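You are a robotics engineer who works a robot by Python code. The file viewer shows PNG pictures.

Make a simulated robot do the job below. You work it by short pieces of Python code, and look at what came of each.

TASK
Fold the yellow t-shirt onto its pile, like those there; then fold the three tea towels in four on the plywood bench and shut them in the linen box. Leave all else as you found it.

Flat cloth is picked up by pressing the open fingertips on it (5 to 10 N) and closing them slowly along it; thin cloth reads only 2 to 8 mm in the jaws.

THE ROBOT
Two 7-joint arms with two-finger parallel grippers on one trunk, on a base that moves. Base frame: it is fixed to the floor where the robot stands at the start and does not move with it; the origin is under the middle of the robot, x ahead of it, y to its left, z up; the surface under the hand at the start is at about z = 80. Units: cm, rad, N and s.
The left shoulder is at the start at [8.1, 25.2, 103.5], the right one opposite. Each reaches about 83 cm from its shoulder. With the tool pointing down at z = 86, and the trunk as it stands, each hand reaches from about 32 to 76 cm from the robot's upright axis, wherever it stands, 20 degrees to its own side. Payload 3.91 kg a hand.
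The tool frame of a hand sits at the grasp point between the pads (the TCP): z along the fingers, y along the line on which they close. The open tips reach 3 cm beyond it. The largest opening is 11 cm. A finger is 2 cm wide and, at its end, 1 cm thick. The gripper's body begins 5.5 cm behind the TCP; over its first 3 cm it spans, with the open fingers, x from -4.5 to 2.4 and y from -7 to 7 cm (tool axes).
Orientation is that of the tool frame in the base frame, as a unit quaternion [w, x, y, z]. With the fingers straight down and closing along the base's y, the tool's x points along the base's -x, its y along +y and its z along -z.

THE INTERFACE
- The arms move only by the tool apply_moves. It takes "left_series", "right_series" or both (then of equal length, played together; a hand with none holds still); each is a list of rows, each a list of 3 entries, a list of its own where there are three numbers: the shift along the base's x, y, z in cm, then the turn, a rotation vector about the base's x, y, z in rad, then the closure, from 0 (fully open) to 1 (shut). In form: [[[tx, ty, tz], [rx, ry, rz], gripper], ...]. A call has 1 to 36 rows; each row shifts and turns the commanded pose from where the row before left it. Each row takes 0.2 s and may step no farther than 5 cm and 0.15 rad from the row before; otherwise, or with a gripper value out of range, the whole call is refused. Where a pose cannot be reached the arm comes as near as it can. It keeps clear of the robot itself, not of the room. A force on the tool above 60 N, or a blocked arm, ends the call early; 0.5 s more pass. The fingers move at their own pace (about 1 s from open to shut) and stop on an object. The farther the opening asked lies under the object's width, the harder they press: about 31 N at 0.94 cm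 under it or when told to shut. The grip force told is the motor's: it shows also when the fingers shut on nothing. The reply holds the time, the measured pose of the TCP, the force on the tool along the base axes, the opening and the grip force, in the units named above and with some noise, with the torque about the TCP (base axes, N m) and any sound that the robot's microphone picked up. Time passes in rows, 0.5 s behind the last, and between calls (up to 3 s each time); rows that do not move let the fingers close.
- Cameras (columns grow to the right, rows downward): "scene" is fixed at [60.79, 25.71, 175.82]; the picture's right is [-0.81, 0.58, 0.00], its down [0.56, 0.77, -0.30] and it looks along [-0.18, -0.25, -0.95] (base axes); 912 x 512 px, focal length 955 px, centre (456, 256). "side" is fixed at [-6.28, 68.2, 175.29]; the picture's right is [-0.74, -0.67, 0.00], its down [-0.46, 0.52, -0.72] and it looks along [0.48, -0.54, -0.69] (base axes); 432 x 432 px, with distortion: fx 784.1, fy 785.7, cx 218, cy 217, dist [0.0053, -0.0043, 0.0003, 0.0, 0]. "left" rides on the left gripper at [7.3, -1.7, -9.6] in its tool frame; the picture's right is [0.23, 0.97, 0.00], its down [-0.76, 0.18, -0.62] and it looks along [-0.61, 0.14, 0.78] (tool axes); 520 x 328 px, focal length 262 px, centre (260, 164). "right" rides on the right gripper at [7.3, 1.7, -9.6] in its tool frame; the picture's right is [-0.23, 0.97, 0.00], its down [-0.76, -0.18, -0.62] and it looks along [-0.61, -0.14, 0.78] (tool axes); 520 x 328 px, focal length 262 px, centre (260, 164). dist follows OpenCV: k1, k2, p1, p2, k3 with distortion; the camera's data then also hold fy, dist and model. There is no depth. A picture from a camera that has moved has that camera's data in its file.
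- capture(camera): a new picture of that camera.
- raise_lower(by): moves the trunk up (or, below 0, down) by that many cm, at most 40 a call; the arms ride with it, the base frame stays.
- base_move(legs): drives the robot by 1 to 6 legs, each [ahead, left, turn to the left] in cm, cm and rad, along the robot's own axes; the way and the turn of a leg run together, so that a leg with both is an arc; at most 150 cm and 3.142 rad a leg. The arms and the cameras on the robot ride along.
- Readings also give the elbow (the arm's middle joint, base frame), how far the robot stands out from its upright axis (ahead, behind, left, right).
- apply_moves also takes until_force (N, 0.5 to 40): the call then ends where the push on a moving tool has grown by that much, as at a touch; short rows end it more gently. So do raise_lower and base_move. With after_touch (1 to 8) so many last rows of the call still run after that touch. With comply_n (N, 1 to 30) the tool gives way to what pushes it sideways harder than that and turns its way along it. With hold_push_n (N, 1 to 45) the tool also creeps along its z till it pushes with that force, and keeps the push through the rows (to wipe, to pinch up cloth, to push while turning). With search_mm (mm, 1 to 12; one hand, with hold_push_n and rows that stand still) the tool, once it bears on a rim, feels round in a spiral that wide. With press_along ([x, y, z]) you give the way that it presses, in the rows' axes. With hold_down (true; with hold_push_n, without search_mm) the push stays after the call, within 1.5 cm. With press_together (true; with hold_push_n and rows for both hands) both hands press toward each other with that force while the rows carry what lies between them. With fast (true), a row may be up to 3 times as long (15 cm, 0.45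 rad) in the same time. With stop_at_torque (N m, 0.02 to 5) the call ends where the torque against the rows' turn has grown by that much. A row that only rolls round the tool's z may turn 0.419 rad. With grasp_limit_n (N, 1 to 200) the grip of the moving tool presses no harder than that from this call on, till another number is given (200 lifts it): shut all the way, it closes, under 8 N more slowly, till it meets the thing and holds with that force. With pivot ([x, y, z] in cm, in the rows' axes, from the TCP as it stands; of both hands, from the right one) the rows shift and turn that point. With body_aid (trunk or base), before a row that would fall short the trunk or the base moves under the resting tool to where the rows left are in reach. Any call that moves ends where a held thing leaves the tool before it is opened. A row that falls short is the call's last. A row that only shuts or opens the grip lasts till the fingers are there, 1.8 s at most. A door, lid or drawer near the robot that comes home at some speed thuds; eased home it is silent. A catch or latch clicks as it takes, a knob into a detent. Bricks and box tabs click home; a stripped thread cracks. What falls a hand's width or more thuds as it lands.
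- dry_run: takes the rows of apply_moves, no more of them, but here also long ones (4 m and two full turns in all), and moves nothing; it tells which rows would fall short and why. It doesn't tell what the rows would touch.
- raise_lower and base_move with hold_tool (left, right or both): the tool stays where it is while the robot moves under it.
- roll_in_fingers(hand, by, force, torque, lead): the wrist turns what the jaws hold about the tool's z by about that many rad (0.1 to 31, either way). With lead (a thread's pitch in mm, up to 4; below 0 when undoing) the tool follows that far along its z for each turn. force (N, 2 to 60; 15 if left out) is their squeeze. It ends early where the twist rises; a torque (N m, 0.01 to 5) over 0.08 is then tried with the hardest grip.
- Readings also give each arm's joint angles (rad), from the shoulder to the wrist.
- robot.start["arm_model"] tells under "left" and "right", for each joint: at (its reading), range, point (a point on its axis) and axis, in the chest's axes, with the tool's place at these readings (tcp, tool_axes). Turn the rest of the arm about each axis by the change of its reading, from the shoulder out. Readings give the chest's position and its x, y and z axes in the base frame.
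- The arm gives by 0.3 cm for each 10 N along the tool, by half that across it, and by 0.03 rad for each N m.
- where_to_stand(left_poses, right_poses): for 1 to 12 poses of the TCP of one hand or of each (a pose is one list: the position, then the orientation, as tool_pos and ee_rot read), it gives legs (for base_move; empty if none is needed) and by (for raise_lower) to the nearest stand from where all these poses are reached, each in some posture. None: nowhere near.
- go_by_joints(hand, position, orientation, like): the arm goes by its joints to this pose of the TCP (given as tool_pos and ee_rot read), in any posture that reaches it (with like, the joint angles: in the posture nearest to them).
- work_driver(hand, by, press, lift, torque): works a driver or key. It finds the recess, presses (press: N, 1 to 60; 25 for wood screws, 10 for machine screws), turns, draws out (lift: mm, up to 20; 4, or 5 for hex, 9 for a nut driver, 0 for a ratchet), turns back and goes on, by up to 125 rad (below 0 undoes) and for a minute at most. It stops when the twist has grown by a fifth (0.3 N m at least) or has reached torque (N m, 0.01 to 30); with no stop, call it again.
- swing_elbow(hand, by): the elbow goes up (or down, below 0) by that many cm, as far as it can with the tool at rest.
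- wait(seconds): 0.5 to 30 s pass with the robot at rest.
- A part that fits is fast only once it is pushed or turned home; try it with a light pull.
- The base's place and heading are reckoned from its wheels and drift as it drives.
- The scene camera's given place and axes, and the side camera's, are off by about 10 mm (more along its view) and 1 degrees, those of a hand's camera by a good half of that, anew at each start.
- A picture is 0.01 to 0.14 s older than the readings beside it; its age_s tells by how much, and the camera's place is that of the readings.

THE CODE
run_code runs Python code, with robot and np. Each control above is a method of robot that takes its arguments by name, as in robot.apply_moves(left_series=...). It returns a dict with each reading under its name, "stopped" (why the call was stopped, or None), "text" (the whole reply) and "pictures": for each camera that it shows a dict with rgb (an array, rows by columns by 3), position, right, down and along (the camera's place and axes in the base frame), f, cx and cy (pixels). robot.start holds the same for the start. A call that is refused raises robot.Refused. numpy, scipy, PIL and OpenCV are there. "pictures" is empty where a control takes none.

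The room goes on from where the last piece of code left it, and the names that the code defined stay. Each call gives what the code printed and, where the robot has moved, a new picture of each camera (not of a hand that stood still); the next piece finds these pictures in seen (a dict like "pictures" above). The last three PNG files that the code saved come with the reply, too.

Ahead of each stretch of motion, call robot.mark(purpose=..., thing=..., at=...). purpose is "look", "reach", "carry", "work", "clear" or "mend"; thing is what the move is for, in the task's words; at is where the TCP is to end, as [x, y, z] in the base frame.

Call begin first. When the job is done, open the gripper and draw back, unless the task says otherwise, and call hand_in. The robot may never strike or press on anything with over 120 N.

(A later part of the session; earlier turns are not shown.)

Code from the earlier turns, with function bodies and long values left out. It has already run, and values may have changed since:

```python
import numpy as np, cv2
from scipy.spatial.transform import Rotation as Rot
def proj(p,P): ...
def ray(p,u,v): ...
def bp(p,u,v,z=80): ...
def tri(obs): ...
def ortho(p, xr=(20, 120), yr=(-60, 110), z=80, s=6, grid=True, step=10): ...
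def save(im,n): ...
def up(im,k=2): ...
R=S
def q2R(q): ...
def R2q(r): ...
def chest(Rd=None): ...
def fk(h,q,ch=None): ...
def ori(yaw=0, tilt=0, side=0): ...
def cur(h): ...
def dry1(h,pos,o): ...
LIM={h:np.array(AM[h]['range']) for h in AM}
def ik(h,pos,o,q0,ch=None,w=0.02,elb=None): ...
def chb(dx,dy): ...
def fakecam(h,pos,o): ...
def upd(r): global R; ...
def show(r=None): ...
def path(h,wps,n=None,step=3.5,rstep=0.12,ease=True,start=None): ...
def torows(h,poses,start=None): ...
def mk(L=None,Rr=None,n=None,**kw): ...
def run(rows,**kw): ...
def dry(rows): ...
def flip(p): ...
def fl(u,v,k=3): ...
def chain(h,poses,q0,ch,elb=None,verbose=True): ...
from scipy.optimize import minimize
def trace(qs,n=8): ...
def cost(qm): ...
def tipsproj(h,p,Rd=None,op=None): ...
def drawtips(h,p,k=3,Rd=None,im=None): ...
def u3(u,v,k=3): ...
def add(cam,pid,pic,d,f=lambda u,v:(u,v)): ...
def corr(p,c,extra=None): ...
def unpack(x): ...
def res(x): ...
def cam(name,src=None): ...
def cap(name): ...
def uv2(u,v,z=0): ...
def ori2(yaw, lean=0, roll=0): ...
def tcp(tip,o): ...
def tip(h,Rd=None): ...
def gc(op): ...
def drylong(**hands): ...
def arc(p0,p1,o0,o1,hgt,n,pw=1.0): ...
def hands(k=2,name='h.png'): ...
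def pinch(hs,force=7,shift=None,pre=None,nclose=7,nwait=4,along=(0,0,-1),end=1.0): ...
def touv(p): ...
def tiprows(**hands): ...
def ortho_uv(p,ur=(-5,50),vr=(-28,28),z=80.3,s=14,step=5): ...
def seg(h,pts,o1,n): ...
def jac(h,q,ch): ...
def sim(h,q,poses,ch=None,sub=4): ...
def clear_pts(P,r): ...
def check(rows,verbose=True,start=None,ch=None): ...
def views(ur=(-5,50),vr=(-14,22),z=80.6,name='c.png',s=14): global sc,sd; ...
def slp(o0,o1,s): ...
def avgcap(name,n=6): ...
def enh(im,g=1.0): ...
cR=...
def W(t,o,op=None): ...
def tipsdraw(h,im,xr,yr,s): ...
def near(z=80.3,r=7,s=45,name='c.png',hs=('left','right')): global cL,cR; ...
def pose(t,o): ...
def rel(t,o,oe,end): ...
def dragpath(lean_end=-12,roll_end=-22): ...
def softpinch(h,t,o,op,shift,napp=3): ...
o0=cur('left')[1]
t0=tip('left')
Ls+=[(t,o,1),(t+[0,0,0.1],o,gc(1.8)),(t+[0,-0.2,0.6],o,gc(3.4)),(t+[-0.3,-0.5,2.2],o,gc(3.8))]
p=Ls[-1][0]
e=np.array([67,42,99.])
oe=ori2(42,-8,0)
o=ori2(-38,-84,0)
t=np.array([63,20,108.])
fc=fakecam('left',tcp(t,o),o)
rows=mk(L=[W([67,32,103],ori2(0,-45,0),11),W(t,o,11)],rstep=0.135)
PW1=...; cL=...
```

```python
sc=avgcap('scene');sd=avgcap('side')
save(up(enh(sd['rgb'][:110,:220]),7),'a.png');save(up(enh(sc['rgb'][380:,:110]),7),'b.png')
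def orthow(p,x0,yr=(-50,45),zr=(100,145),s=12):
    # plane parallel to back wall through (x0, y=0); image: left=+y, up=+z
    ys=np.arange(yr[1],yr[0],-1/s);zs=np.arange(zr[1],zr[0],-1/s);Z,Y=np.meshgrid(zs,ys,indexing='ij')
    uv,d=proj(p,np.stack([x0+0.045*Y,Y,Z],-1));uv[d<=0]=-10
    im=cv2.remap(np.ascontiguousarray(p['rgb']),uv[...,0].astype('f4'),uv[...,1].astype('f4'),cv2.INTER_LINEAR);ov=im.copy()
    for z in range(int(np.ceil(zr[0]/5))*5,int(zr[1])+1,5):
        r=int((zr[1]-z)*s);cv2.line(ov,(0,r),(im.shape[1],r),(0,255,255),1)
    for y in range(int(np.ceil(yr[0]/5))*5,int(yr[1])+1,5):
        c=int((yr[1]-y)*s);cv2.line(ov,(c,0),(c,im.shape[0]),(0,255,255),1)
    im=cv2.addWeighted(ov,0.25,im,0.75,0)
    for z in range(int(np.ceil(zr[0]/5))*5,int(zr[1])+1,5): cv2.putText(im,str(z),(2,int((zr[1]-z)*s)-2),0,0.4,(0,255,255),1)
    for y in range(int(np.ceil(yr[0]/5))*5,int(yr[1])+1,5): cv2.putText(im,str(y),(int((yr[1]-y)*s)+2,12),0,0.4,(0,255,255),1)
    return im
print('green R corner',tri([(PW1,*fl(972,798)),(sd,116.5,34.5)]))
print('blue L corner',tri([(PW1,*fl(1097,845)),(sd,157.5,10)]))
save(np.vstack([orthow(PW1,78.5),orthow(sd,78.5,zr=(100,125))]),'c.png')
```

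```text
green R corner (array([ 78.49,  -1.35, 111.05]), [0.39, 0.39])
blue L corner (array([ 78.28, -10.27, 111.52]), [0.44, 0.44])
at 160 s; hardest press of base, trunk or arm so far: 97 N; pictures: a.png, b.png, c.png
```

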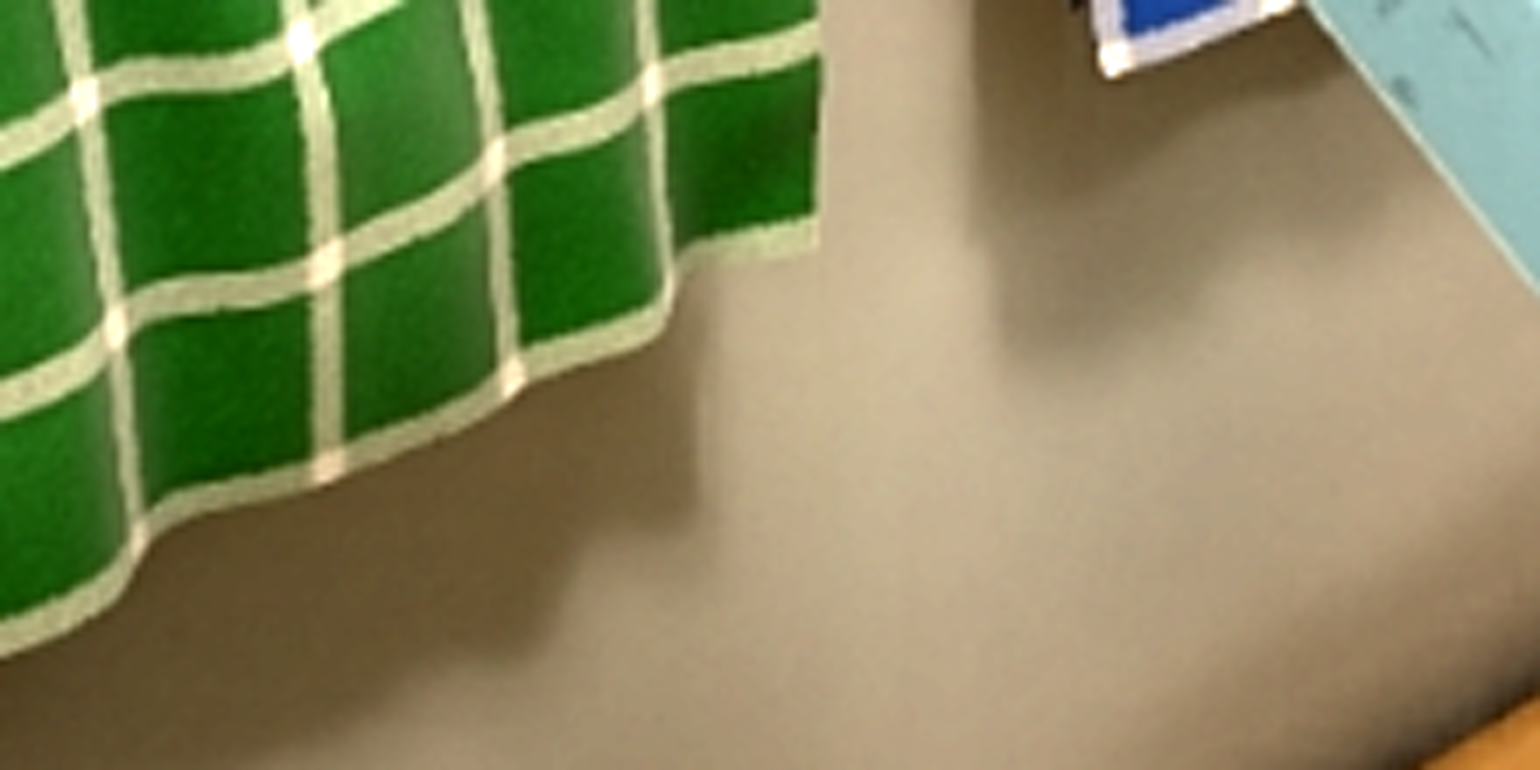

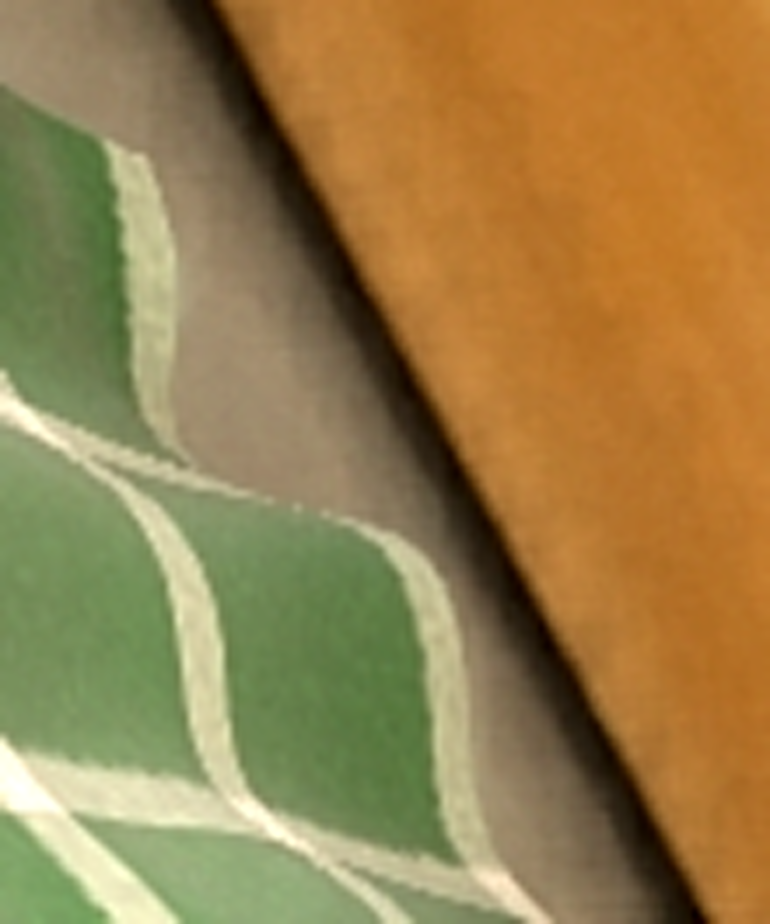

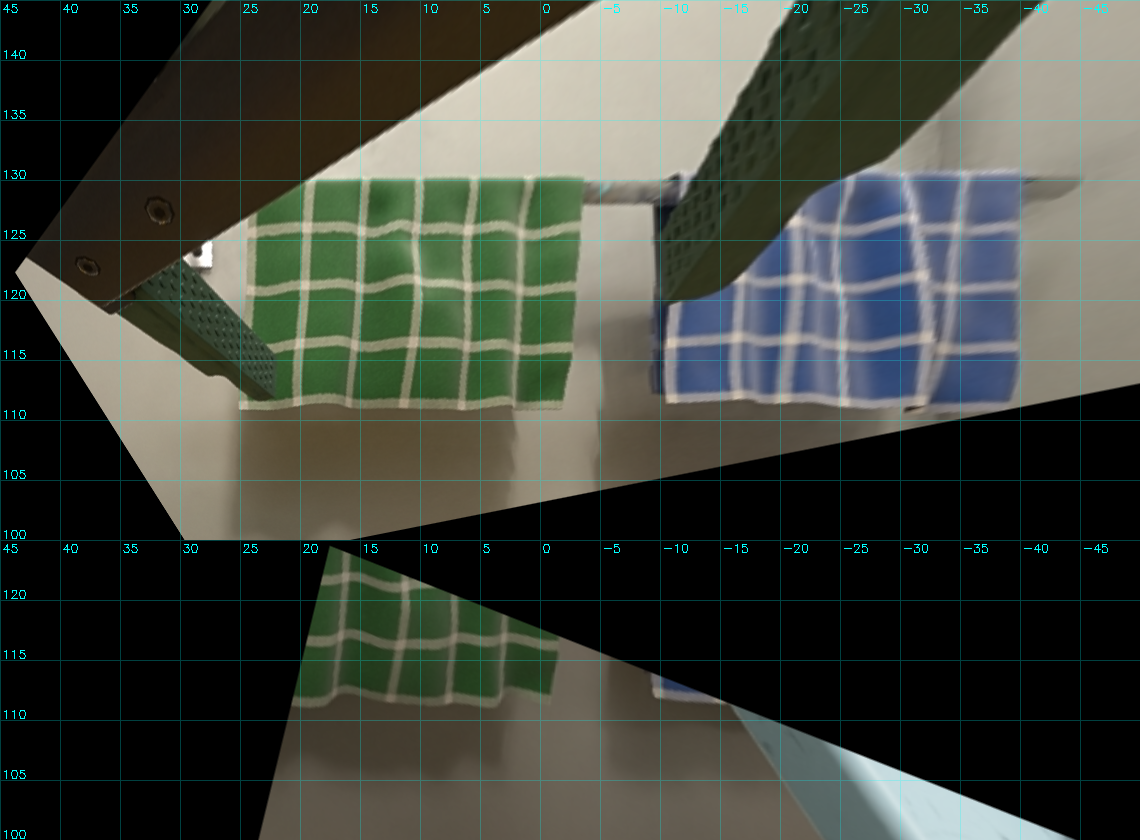

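```python
def oS(az,el,camleft=True): return ori2(-90+az,0,-(90+el)) if camleft else ori2(90+az,0,90+el)
def clear_q(h,q,ch=None):
    p,T,pts=fk(h,q,ch);E_,W_=pts[3],pts[5];m={}
    for nm,P,rad in[('elb',E_,7.5),('fore',0.5*(E_+W_),6),('fore2',0.3*E_+0.7*W_,7.5),('wr',W_,5.5),('cam',p+T@[7.6,1.7*(1 if h=='right' else -1),-10.5],2.3),('tip',p+T@[0,0,3],-0.3)]+[('body',p+T@[x,y,-5.5],0) for x in(-4.5,2.4) for y in(-7,7)]:
        for o,v in clear_pts(P,rad).items():
            if v<m.get(o,(99,))[0]: m[o]=(round(float(v),1),nm)
    return m
def chestat(x,y,hd,Rd=None):
    Rd=Rd or R;cp,cR=chest(Rd);b=np.array(Rd['robot x, y, heading']);Rz=Rot.from_euler('z',hd-b[2]).as_matrix()
    return np.array([x,y,0])+Rz@(cp-[b[0],b[1],0]),Rz@cR
def sols(h,t,o,ch=None,elbs=(100,108,116,124,132,140),show_=True):
    out=[]
    for e in elbs:
        for w in([1.2,-1.2,0],[-1.6,1.2,0],[-1.2,-1.0,0],[1.5,1.0,0],[0,-1,2],[0,1,-2]):
            q,ep,er,pts=ik(h,tcp(t,o),o,[1.5,0.4,-1.6,1.5]+w,ch,w=0.005,elb=e)
            if ep<0.1 and er<0.01 and not any(np.abs(q-x).max()<0.1 for x in out):
                out.append(q);m=clear_q(h,q,ch)
                if show_: print(h,q,'elb',pts[3],{k:v for k,v in m.items() if v[0]<5})
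    return out
print('R camleft');s=sols('right',[77,-37,113],oS(-20,35))
print('L');s=sols('left',[79,-11.8,113],oS(-25,35),elbs=(100,108,116,124))
```

```text
R camleft
right [ 0.52  0.67 -0.2   1.45  1.29  0.66  0.82] elb [ 29.2  -31.45 100.  ] {'Rwall': (4.8, 'elb'), 'box': (3.8, 'fore2')}
right [ 0.52  0.67 -0.2   1.45 -1.85 -0.66 -2.32] elb [ 29.2  -31.45 100.  ] {'Rwall': (4.8, 'elb'), 'box': (3.8, 'fore2')}
right [ 0.91 -0.21  1.05  1.45 -1.44  0.77  2.53] elb [ 40.75  -6.75 100.  ] {'Rwall': (4.9, 'body'), 'box': (3.8, 'fore2')}
right [ 0.76  0.97 -0.81  1.45  1.72  1.03  0.79] elb [ 30.91 -37.57 108.  ] {'Rwall': (-1.2, 'elb')}
right [ 0.76  0.97 -0.81  1.45 -1.42 -1.03 -2.35] elb [ 30.92 -37.57 108.  ] {'Rwall': (-1.2, 'elb')}
right [ 1.25 -0.3   1.57  1.45 -1.83  1.14  2.5 ] elb [ 46.54  -4.14 108.  ] {'Rwall': (4.9, 'body')}
right [ 1.33  1.08 -1.67  1.45  2.03  1.34  0.9 ] elb [ 34.75 -39.13 116.  ] {'Rwall': (-2.7, 'elb')}
right [ 1.33  1.08 -1.67  1.45 -1.11 -1.34 -2.25] elb [ 34.76 -39.13 115.99] {'Rwall': (-2.7, 'elb')}
right [ 1.56 -0.24  2.02  1.45 -2.14  1.44  2.37] elb [ 50.21  -6.08 116.  ] {'Rwall': (4.9, 'body')}
right [ 1.86  0.89 -2.55  1.45  2.41  1.64  1.12] elb [ 40.56 -36.16 123.73] {'Rwall': (0.5, 'elb')}
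right [ 1.68  1.01 -2.21  1.45 -0.91 -1.52 -2.14] elb [ 37.85 -38.09 120.57] {'Rwall': (-1.6, 'elb')}
right [ 1.86  0.89 -2.55  1.45 -0.73 -1.64 -2.02] elb [ 40.58 -36.15 123.72] {'Rwall': (0.5, 'elb')}
right [ 1.84 -0.01  2.5   1.45 -2.56  1.72  2.1 ] elb [ 51.64 -12.81 123.99] {'Rwall': (4.9, 'body')}
right [ 1.8   0.95 -2.42  1.45 -0.8  -1.59 -2.07] elb [ 39.43 -37.07 122.51] {'Rwall': (-0.5, 'elb')}
L
at 160 s; hardest press of base, trunk or arm so far: 97 N; pictures: none, as the robot has not moved
```

```python
for b in[(16.5,5,0),(16.5,7,-0.2),(16.5,10,-0.3),(16.5,3,-0.1)]:
    ch=chestat(*b);print('BASE',b)
    s=sols('left',[79,-11.8,113],oS(-30,30),ch,elbs=(106,114))
    s=sols('right',[77,-37,113],oS(-15,30),ch,elbs=(100,))
```

```text
BASE (16.5, 5, 0)
left [ 1.16 -0.12 -1.29  1.   -1.6  -0.78  0.77] elb [ 45.43  23.12 106.  ] {}
left [ 1.16 -0.12 -1.29  0.99  1.54  0.78 -2.37] elb [ 45.42  23.11 106.  ] {}
left [ 1.48 -0.13 -1.89  1.   -1.03 -1.12  0.88] elb [ 49.32  22.92 114.  ] {}
left [ 1.48 -0.13 -1.9   0.99  2.11  1.12 -2.26] elb [ 49.31  22.9  114.  ] {}
right [ 0.52  0.68 -0.37  1.66  1.64  0.69  0.47] elb [ 28.98 -40.56 100.  ] {'Rwall': (-4.3, 'elb'), 'box': (4.9, 'fore2')}
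right [ 0.52  0.68 -0.37  1.66 -1.5  -0.69 -2.67] elb [ 28.99 -40.56 100.  ] {'Rwall': (-4.3, 'elb'), 'box': (4.9, 'fore2')}
right [ 0.78 -0.38  0.87  1.66 -1.61  0.65  2.72] elb [ 37.12 -10.13  98.74] {'Rwall': (4.7, 'body'), 'box': (4.5, 'fore2')}
BASE (16.5, 7, -0.2)
left [ 1.18  0.1  -1.34  1.2  -1.37 -0.92  0.58] elb [ 50.76  25.98 106.  ] {}
left [ 1.18  0.1  -1.34  1.2   1.77  0.92 -2.56] elb [ 50.75  25.97 106.  ] {}
left [ 1.49  0.09 -1.85  1.2  -0.97 -1.23  0.73] elb [ 54.46  25.   114.  ] {}
left [ 1.49  0.09 -1.85  1.2   2.17  1.23 -2.42] elb [ 54.46  24.99 114.  ] {}
right [ 0.76  0.48 -0.52  1.42  1.42  0.56  0.66] elb [ 27.99 -35.6  100.  ] {'Rwall': (0.6, 'elb'), 'box': (4.9, 'fore2')}
right [ 0.74  0.45 -0.48  1.42 -1.77 -0.53 -2.47] elb [ 27.96 -34.88  99.48] {'Rwall': (1.4, 'elb'), 'box': (4.7, 'fore2')}
right [ 0.83 -0.38  0.69  1.42 -1.48  0.61  2.57] elb [ 35.2  -12.02 100.  ] {'Rwall': (4.7, 'body'), 'box': (4.9, 'fore2')}
BASE (16.5, 10, -0.3)
left [ 1.17  0.14 -1.32  1.22 -1.32 -0.98  0.52] elb [ 52.83  26.76 106.  ] {}
left [ 1.17  0.14 -1.32  1.22  1.82  0.98 -2.62] elb [ 52.83  26.75 106.  ] {}
left [ 1.49  0.14 -1.84  1.22 -0.93 -1.28  0.68] elb [ 56.46  25.51 114.  ] {}
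left [ 1.49  0.14 -1.84  1.22  2.21  1.28 -2.47] elb [ 56.46  25.5  114.  ] {}
right [ 0.83  0.32 -0.43  1.23  1.    0.43  0.99] elb [ 27.87 -29.79 100.  ] {'Rwall': (4.7, 'body'), 'box': (4.9, 'fore2')}
right [ 0.83  0.32 -0.43  1.23 -2.14 -0.43 -2.15] elb [ 27.88 -29.78 100.  ] {'Rwall': (4.7, 'body'), 'box': (4.9, 'fore2')}
right [ 0.85 -0.27  0.5   1.23 -1.24  0.53  2.45] elb [ 33.53 -14.15  99.99] {'Rwall': (4.7, 'body'), 'box': (4.9, 'fore2')}
BASE (16.5, 3, -0.1)
left [ 1.18  0.09 -1.35  1.21 -1.41 -0.87  0.65] elb [ 48.66  25.02 106.  ] {}
left [ 1.18  0.09 -1.35  1.21  1.73  0.87 -2.5 ] elb [ 48.66  25.01 106.  ] {}
left [ 1.49  0.08 -1.86  1.21 -1.02 -1.18  0.78] elb [ 52.44  24.32 114.  ] {}
left [ 1.49  0.08 -1.86  1.21  2.12  1.18 -2.36] elb [ 52.44  24.31 114.  ] {}
right [ 0.68  0.59 -0.55  1.58  1.63  0.7   0.46] elb [ 29.09 -40.94 100.  ] {'Rwall': (-4.7, 'elb'), 'box': (4.9, 'fore2')}
right [ 0.63  0.51 -0.43  1.58 -1.6  -0.6  -2.68] elb [ 28.69 -38.83  98.32] {'Rwall': (-2.6, 'elb'), 'box': (4.4, 'fore2')}
right [ 0.68  0.59 -0.55  1.58 -1.52 -0.7  -2.68] elb [ 29.1  -40.94 100.  ] {'Rwall': (-4.7, 'elb'), 'box': (4.9, 'fore2')}
right [ 0.72 -0.38  0.64  1.58 -1.45  0.52  2.59] elb [ 34.25 -13.51  98.01] {'Rwall': (4.7, 'body'), 'box': (4.3, 'fore2')}
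at 160 s; hardest press of base, trunk or arm so far: 97 N; pictures: none, as the robot has not moved
```

```python
BT=(15.3,10.5,-0.3);chT=chestat(*BT)
s=sols('right',[77,-37,113],oS(-24,30,False),chT,elbs=(100,104))
tI=np.array([69,-4,105.]);oI=oS(-3,15,False)
qs=sols('right',tI,oI,elbs=(100,104,108))
def jpath(h,q0,q1,ch=None,n=10):
    for s_ in np.linspace(0,1,n+1):
        q=q0+(q1-q0)*s_;p,T,pts=fk(h,q,ch);m=clear_q(h,q,ch);print(round(s_,1),p,T[:,2],'elb',pts[3],{k:v for k,v in m.items() if v[0]<5})
qI,ep,er,pts=ik('right',tcp(tI,oI),oI,[0.9,0.6,-0.9,2.0,-0.5,-0.7,1.0],w=0.005,elb=102);print(qI,ep)
jpath('right',np.array(R['right_joint angles']),qI)
print('after turn',fk('right',qI,chT)[0],clear_q('right',qI,chT))
```

```text
right [ 0.87  0.21 -0.39  1.15 -2.04 -0.51  0.75] elb [ 28.9  -26.57 100.15] {'Rwall': (3.0, 'cam'), 'box': (4.9, 'fore2')}
right [ 0.86  0.2  -0.36  1.15  1.06  0.5  -2.38] elb [ 28.94 -26.2  100.  ] {'Rwall': (3.0, 'cam'), 'box': (4.9, 'fore2')}
right [ 1.01  0.41 -0.82  1.15 -1.58 -0.76  0.65] elb [ 28.94 -32.16 104.  ] {'Rwall': (3.0, 'cam')}
right [ 1.01  0.41 -0.82  1.15  1.56  0.76 -2.5 ] elb [ 28.93 -32.16 104.  ] {'Rwall': (3.0, 'cam')}
right [ 0.68  0.66 -1.08  2.   -1.12 -1.16  0.06] elb [ 32.19 -29.51 100.  ] {'box': (4.5, 'fore2')}
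right [ 0.9   0.72 -1.36  2.    2.1   1.33 -2.98] elb [ 35.95 -31.02 103.94] {}
right [ 0.9   0.72 -1.36  2.   -1.04 -1.33  0.16] elb [ 36.01 -31.03 104.  ] {}
right [ 1.13  0.73 -1.64  2.   -0.95 -1.49  0.26] elb [ 39.47 -31.31 108.  ] {}
right [ 1.13  0.73 -1.64  2.    2.19  1.49 -2.88] elb [ 39.47 -31.32 108.  ] {}
[ 0.79  0.7  -1.22  2.   -1.08 -1.25  0.11] 9.456988621889674e-07
0.0 [51.03 -4.01 94.99] [-0. -0. -1.] elb [ 45.34 -30.27 129.04] {}
0.1 [49.4   2.86 94.46] [-0.07  0.3  -0.95] elb [ 45.76 -30.19 125.94] {}
0.2 [48.47  9.   95.75] [-0.11  0.58 -0.81] elb [ 45.81 -30.13 122.82] {}
0.3 [48.63 13.86 98.4 ] [-0.09  0.8  -0.6 ] elb [ 45.5  -30.09 119.72] {}
0.4 [ 50.07  17.01 101.76] [ 0.    0.94 -0.35] elb [ 44.82 -30.07 116.69] {}
0.5 [ 52.7   18.14 105.13] [ 0.16  0.98 -0.11] elb [ 43.8  -30.08 113.77] {}
0.6 [ 56.19  17.14 107.79] [0.36 0.93 0.11] elb [ 42.45 -30.11 110.99] {}
0.7 [ 59.96  14.08 109.21] [0.57 0.78 0.26] elb [ 40.78 -30.16 108.38] {}
0.8 [ 63.33   9.26 109.05] [0.77 0.55 0.33] elb [ 38.82 -30.23 106.  ] {}
0.9 [ 65.58   3.09 107.31] [0.91 0.26 0.33] elb [ 36.6  -30.33 103.86] {}
1.0 [ 66.11  -3.85 104.22] [ 0.96 -0.05  0.26] elb [ 34.15 -30.44 102.  ] {'box': (4.9, 'fore2')}
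after turn [ 57.26 -21.47 104.22] {'Rwall': (-1.3, 'elb'), 'back': (25.2, 'tip'), 'bench': (12.6, 'fore2'), 'box': (6.1, 'wr'), 'Lwall': (81.9, 'wr')}
at 160 s; hardest press of base, trunk or arm so far: 97 N; pictures: none, as the robot has not moved
```

```python
BT=(15.5,13,-0.35);chT=chestat(*BT)
s=sols('left',[79,-11.8,113],oS(-30,30),chT,elbs=(108,))
s=sols('right',[77,-37,113],oS(-24,30,False),chT,elbs=(102,))
tI=np.array([73,-5,104.]);oI=oS(-3,10,False)
qI,ep,er,pts=ik('right',tcp(tI,oI),oI,[0.9,0.6,-0.9,2.0,-0.5,-0.7,1.0],w=0.005,elb=102);print(qI,ep,pts[3])
print('after turn',fk('right',qI,chT)[0],clear_q('right',qI,chT))
q0=np.array(R['right_joint angles'])
def cost(qm):
    qs=[a+(b-a)*s_ for a,b in((q0,qm),(qm,qI)) for s_ in np.linspace(0,1,7)[1:]]
    tr=[fk('right',q) for q in qs];P=np.array([fk('right',q0)[0]]+[t[0] for t in tr])
    c=np.sum(np.diff(P,axis=0)**2)+3*np.sum(np.maximum(0,P[:,1]-4)**2)+3*np.sum(np.maximum(0,P[:,0]-72)**2)+3*np.sum(np.maximum(0,94-P[:,2])**2)
    c+=10*sum(max(0,-30-t[2][3][1])**2 for t in tr)+20*np.sum((qm-q0)**2+(qm-qI)**2)
    return c
s=minimize(cost,(q0+qI)/2,bounds=[(a+0.1,b-0.1) for a,b in LIM['right']]);qm=s.x;print(qm)
jpath('right',q0,qm,n=5);jpath('right',qm,qI,n=5)
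```

```text
left [ 1.25  0.11 -1.42  1.12 -1.24 -1.04  0.56] elb [ 53.48  26.62 108.  ] {}
left [ 1.25  0.11 -1.42  1.12  1.9   1.04 -2.58] elb [ 53.47  26.61 108.  ] {}
right [ 0.95  0.22 -0.47  1.03 -2.08 -0.54  0.88] elb [ 28.98 -25.33 102.01] {'Rwall': (3.0, 'cam')}
right [ 0.95  0.22 -0.47  1.03  1.06  0.54 -2.26] elb [ 28.98 -25.32 102.  ] {'Rwall': (3.0, 'cam')}
[ 0.8   0.67 -1.13  1.92 -0.95 -1.13  0.07] 7.110078875996271e-07 [ 34.83 -29.86 102.  ]
after turn [ 59.16 -23.33 103.48] {'Rwall': (1.4, 'elb'), 'back': (23.2, 'tip'), 'bench': (13.2, 'fore2'), 'box': (6.2, 'wr'), 'Lwall': (82.7, 'wr')}
[ 1.26  0.7  -1.39  1.35 -0.86  0.85  0.01]
0.0 [51.03 -4.01 94.99] [-0. -0. -1.] elb [ 45.34 -30.27 129.04] {}
0.2 [53.31 -0.31 94.34] [-0.1   0.17 -0.98] elb [ 45.8  -30.18 125.34] {}
0.4 [56.13  2.69 94.23] [-0.17  0.37 -0.91] elb [ 45.71 -30.15 121.65] {}
0.6 [59.68  4.39 94.38] [-0.17  0.57 -0.8 ] elb [ 45.1  -30.18 118.03] {}
0.8 [63.89  4.22 94.31] [-0.1   0.74 -0.66] elb [ 43.97 -30.27 114.56] {}
1.0 [68.37  1.72 93.48] [ 0.04  0.86 -0.51] elb [ 42.37 -30.42 111.29] {}
0.0 [68.37  1.72 93.48] [ 0.04  0.86 -0.51] elb [ 42.37 -30.42 111.29] {}
0.2 [70.93  4.78 94.46] [ 0.33  0.87 -0.37] elb [ 41.21 -30.3  109.19] {}
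0.4 [72.8   5.61 96.7 ] [ 0.6   0.78 -0.19] elb [ 39.87 -30.18 107.2 ] {}
0.6 [73.56  4.05 99.45] [ 0.81  0.58 -0.02] elb [ 38.36 -30.07 105.32] {}
0.8 [ 72.76   0.36 101.92] [0.95 0.29 0.11] elb [ 36.67 -29.96 103.59] {}
1.0 [ 70.05  -4.85 103.48] [ 0.98 -0.05  0.17] elb [ 34.83 -29.86 102.  ] {}
at 160 s; hardest press of base, trunk or arm so far: 97 N; pictures: none, as the robot has not moved
```

```python
def goj(h,q):
    p,T,_=fk(h,q);r=upd(robot.go_by_joints(hand=h,position=[float(v) for v in p],orientation=R2q(Rot.from_matrix(T)),like=[float(v) for v in q]))
    d=np.abs(np.array(R[h+'_joint angles'])-q).max();print('goj',h,np.array(R[h+'_joint angles']),'dev',round(d,2),r['stopped']);return d<0.3 and not r['stopped']
def base_to(x,y,hd,**kw):
    b=np.array(R['robot x, y, heading']);dh=hd-b[2];d=np.array([x,y])-b[:2];a=b[2]+dh/2
    k=(dh/2)/np.sin(dh/2) if abs(dh)>1e-3 else 1
    leg=[float(k*(d[0]*np.cos(a)+d[1]*np.sin(a))),float(k*(-d[0]*np.sin(a)+d[1]*np.cos(a))),float(dh)]
    return upd(robot.base_move(legs=[leg],**kw))
robot.mark(purpose='reach',thing='the blue tea towel on the rail',at=[74.5,-36,111.5])
if goj('right',qm) and goj('right',qI):
    print(clear_q('right',R['right_joint angles'],chestat(15.5,13.8,-0.35)))
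    if clear_q('right',R['right_joint angles'],chestat(15.5,13.8,-0.35))['Rwall'][0]>1.2:
        show(base_to(15.5,13.8,-0.35));hands()
```

```text
goj right [ 1.25  0.69 -1.37  1.34 -0.88  0.86  0.02] dev 0.02 None
goj right [ 1.32  0.72 -1.78  1.92 -0.75 -1.46  0.36] dev 0.65 None
at 167 s; hardest press of base, trunk or arm so far: 97 N; pictures: scene, right, side
```

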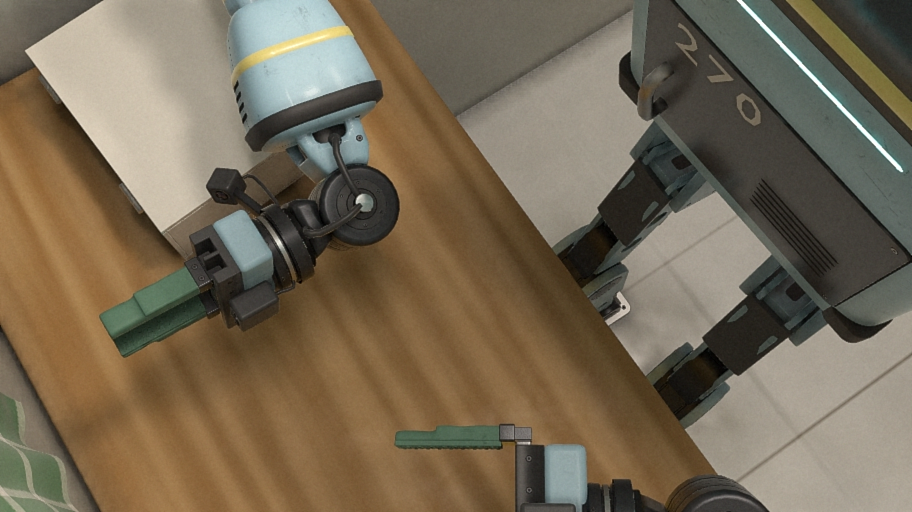

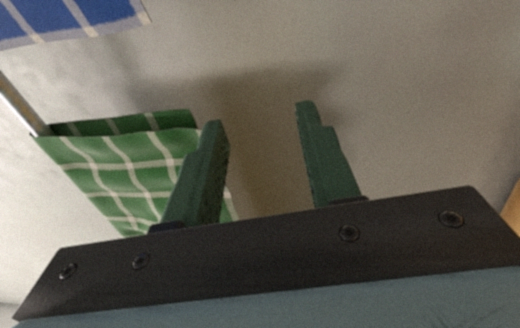

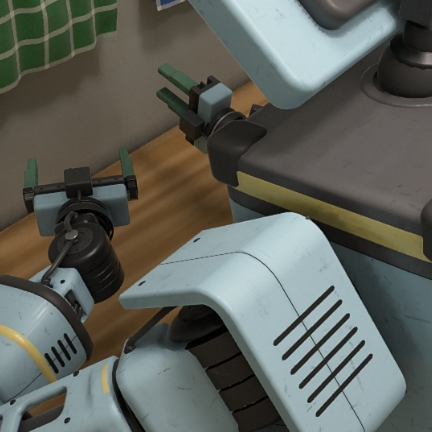

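```python
show();PWr0=avgcap('right',4)
print(clear_q('right',R['right_joint angles'],chestat(15.5,13.8,-0.35)))
show(upd(robot.swing_elbow(hand='right',by=float(101-R['right_elbow'][2]))))
c=clear_q('right',R['right_joint angles'],chestat(15.5,13.8,-0.35));print(c)
if c['Rwall'][0]>1.5 and c['box'][0]>2:
    show(base_to(15.5,13.8,-0.35));hands()
```

```text
t 166.8 stopped: None base [16.48, 14.04, 0.005] out [57.0, 28.0, 56.0, 52.0] chest [16.21, 13.92, 124.77]
  left [60.66, 21.77, 108.23] z [ 0.79 -0.61 -0.1 ] y [0.61 0.79 0.  ] open 11.0 gf 0.0 F [0.1, 0.1, 0.2] elb [36.39, 62.79, 109.41] q [ 1.05  0.87 -1.29  2.31 -0.28 -0.71  1.33]
  right [70.07, -4.84, 103.52] z [ 0.98 -0.05  0.17] y [ 0.17 -0.01 -0.98] open 4.0 gf 0.1 F [0.0, -0.9, -0.7] elb [42.21, -30.9, 111.9] q [ 1.32  0.72 -1.78  1.92 -0.75 -1.46  0.36]
  >> hardest press of base, trunk or arm so far: 97 N | stops so far: 1
{'Rwall': (-1.2, 'elb'), 'back': (23.3, 'tip'), 'bench': (14.8, 'wr'), 'box': (6.3, 'wr'), 'Lwall': (81.9, 'wr')}
t 168.3 stopped: None base [16.48, 14.04, 0.005] out [57.0, 28.0, 56.0, 51.0] chest [16.19, 13.92, 124.77]
  left [60.64, 21.77, 108.28] z [ 0.79 -0.61 -0.1 ] y [0.61 0.79 0.  ] open 11.0 gf 0.2 F [-0.1, 0.2, 0.1] elb [36.39, 62.79, 109.41] q [ 1.05  0.87 -1.29  2.31 -0.28 -0.71  1.33]
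  right [70.03, -4.83, 103.57] z [ 0.98 -0.05  0.17] y [ 0.17 -0.01 -0.99] open 4.0 gf 0.2 F [0.2, -0.5, -0.6] elb [34.0, -29.42, 101.1] q [ 0.75  0.65 -1.07  1.92 -0.96 -1.1   0.04]
  >> hardest press of base, trunk or arm so far: 97 N | stops so far: 1
{'Rwall': (2.9, 'elb'), 'back': (23.3, 'tip'), 'bench': (13.1, 'fore2'), 'box': (6.4, 'wr'), 'Lwall': (81.9, 'wr')}
t 169.9 stopped: None base [15.32, 13.93, -0.352] out [57.0, 28.0, 56.0, 51.0] chest [15.31, 13.77, 124.76]
  left [59.76, 5.92, 108.24] z [ 0.53 -0.84 -0.1 ] y [ 0.85  0.53 -0.  ] open 11.0 gf 0.1 F [0.4, 0.3, 0.4] elb [51.01, 52.7, 109.4] q [ 1.05  0.87 -1.29  2.31 -0.28 -0.71  1.33]
  right [59.44, -22.27, 103.57] z [ 0.91 -0.39  0.17] y [ 0.16 -0.07 -0.99] open 4.0 gf 0.0 F [-0.4, -0.3, -0.6] elb [17.2, -33.1, 101.22] q [ 0.75  0.65 -1.07  1.92 -0.96 -1.1   0.04]
  >> hardest press of base, trunk or arm so far: 97 N | stops so far: 1
at 170 s; hardest press of base, trunk or arm so far: 97 N; pictures: scene, right, left, side, h.png
```

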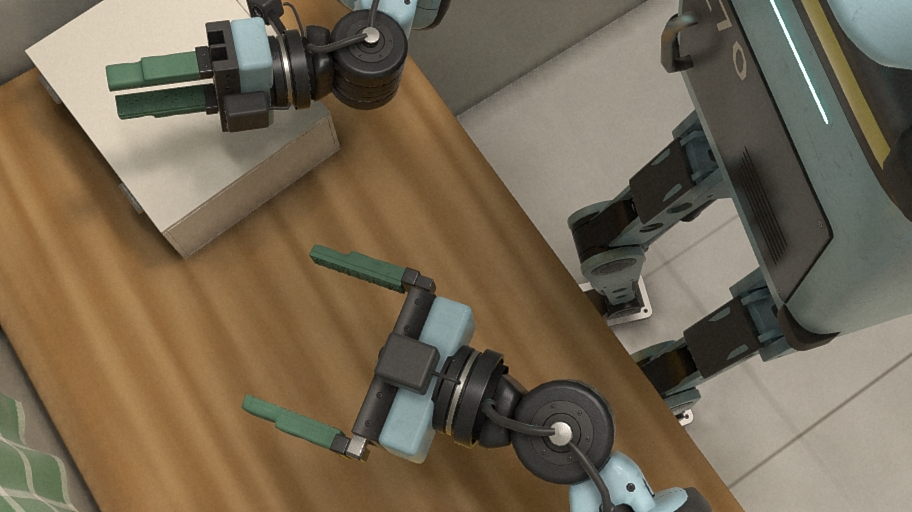

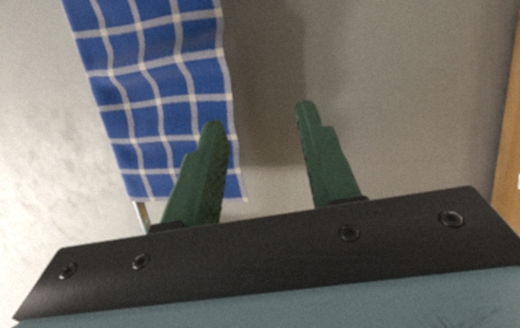

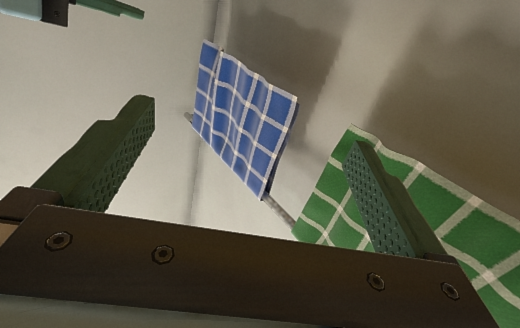

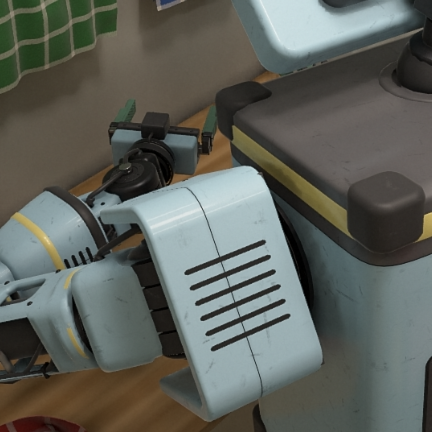

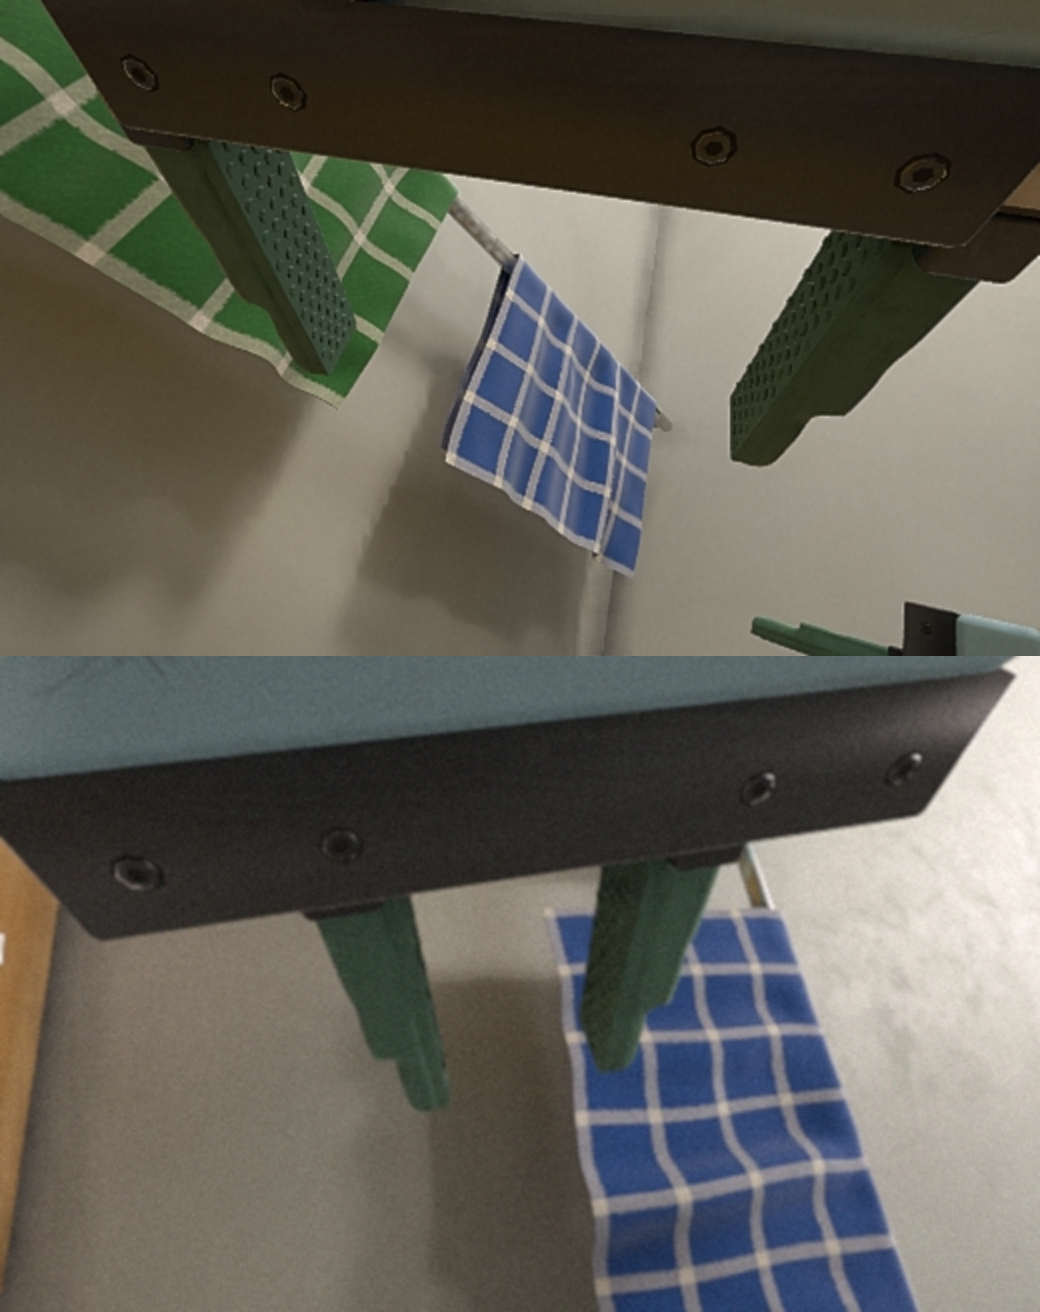

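```python
def fl2(u,v): return fl(u,v,2)
PWl1,PWr1=cL,cR
print('blue L',tri([(cL,*fl2(446,461)),(cR,*fl2(545,254))]),tri([(cL,*fl2(446,461)),(cR,*fl2(545,254)),(PW1,*fl(1097,845))]))
print('blue R',tri([(cL,*fl2(633,576)),(PW1,*fl(1389,980))]))
oL=oS(-25,25);oR=oS(-24,28,False)
rows=mk(L=[W([71.5,-7.5,107.5],oL,4.5)],Rr=[W([70,-32.5,107.5],oR,4.5)],rstep=0.135)
if check(rows)>1.5 and dry(rows):
    show(run(rows));cL=avgcap('left',3);cR=avgcap('right',4);save(up(flip(cL),3),'a.png');save(up(flip(cR),3),'b.png')
```

```text
blue L (array([ 78.59, -11.49, 111.79]), [0.08, 0.08]) (array([ 78.59, -11.49, 111.74]), [0.04, 0.13, 0.1])
blue R (array([ 77.28, -40.43, 111.32]), [0.0, 0.0])
left clear {} elbow end [ 54.21  30.14 108.13] zmin 107.6 maxerr 0.0 q [ 1.28  0.19 -1.72  1.43 -0.98 -1.42  0.4 ]
right clear {'Rwall': (2.8, 'elb'), 'box': (2.7, 'wr')} elbow end [ 22.99 -32.19 103.37] zmin 101.3 maxerr 0.0 q [ 0.94  0.56 -1.07  1.37 -1.41 -0.96  0.6 ]
16 rows: every row is in reach
t 173.7 stopped: None base [15.31, 13.93, -0.352] out [69.0, 28.0, 35.0, 48.0] chest [15.24, 13.75, 124.8]
  left [68.97, -6.36, 106.24] z [ 0.82 -0.38  0.43] y [-0.39  0.18  0.9 ] open 4.5 gf 0.1 F [0.3, 0.2, 0.3] elb [54.01, 30.1, 107.99] q [ 1.27  0.19 -1.71  1.43 -0.99 -1.41  0.39]
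  right [67.53, -31.47, 106.11] z [ 0.81 -0.36  0.47] y [ 0.43 -0.19 -0.88] open 4.59 gf 0.0 F [-0.4, -0.7, -0.5] elb [22.9, -32.0, 103.19] q [ 0.93  0.55 -1.04  1.37 -1.43 -0.95  0.6 ]
  >> left joints allow a turn about the tool's z of: [3.84, -2.793] | right joints allow a turn about the tool's z of: [2.269, -3.665] | hardest press of base, trunk or arm so far: 97 N | stops so far: 1
at 174 s; hardest press of base, trunk or arm so far: 97 N; pictures: scene, right, left, side, a.png, b.png
```

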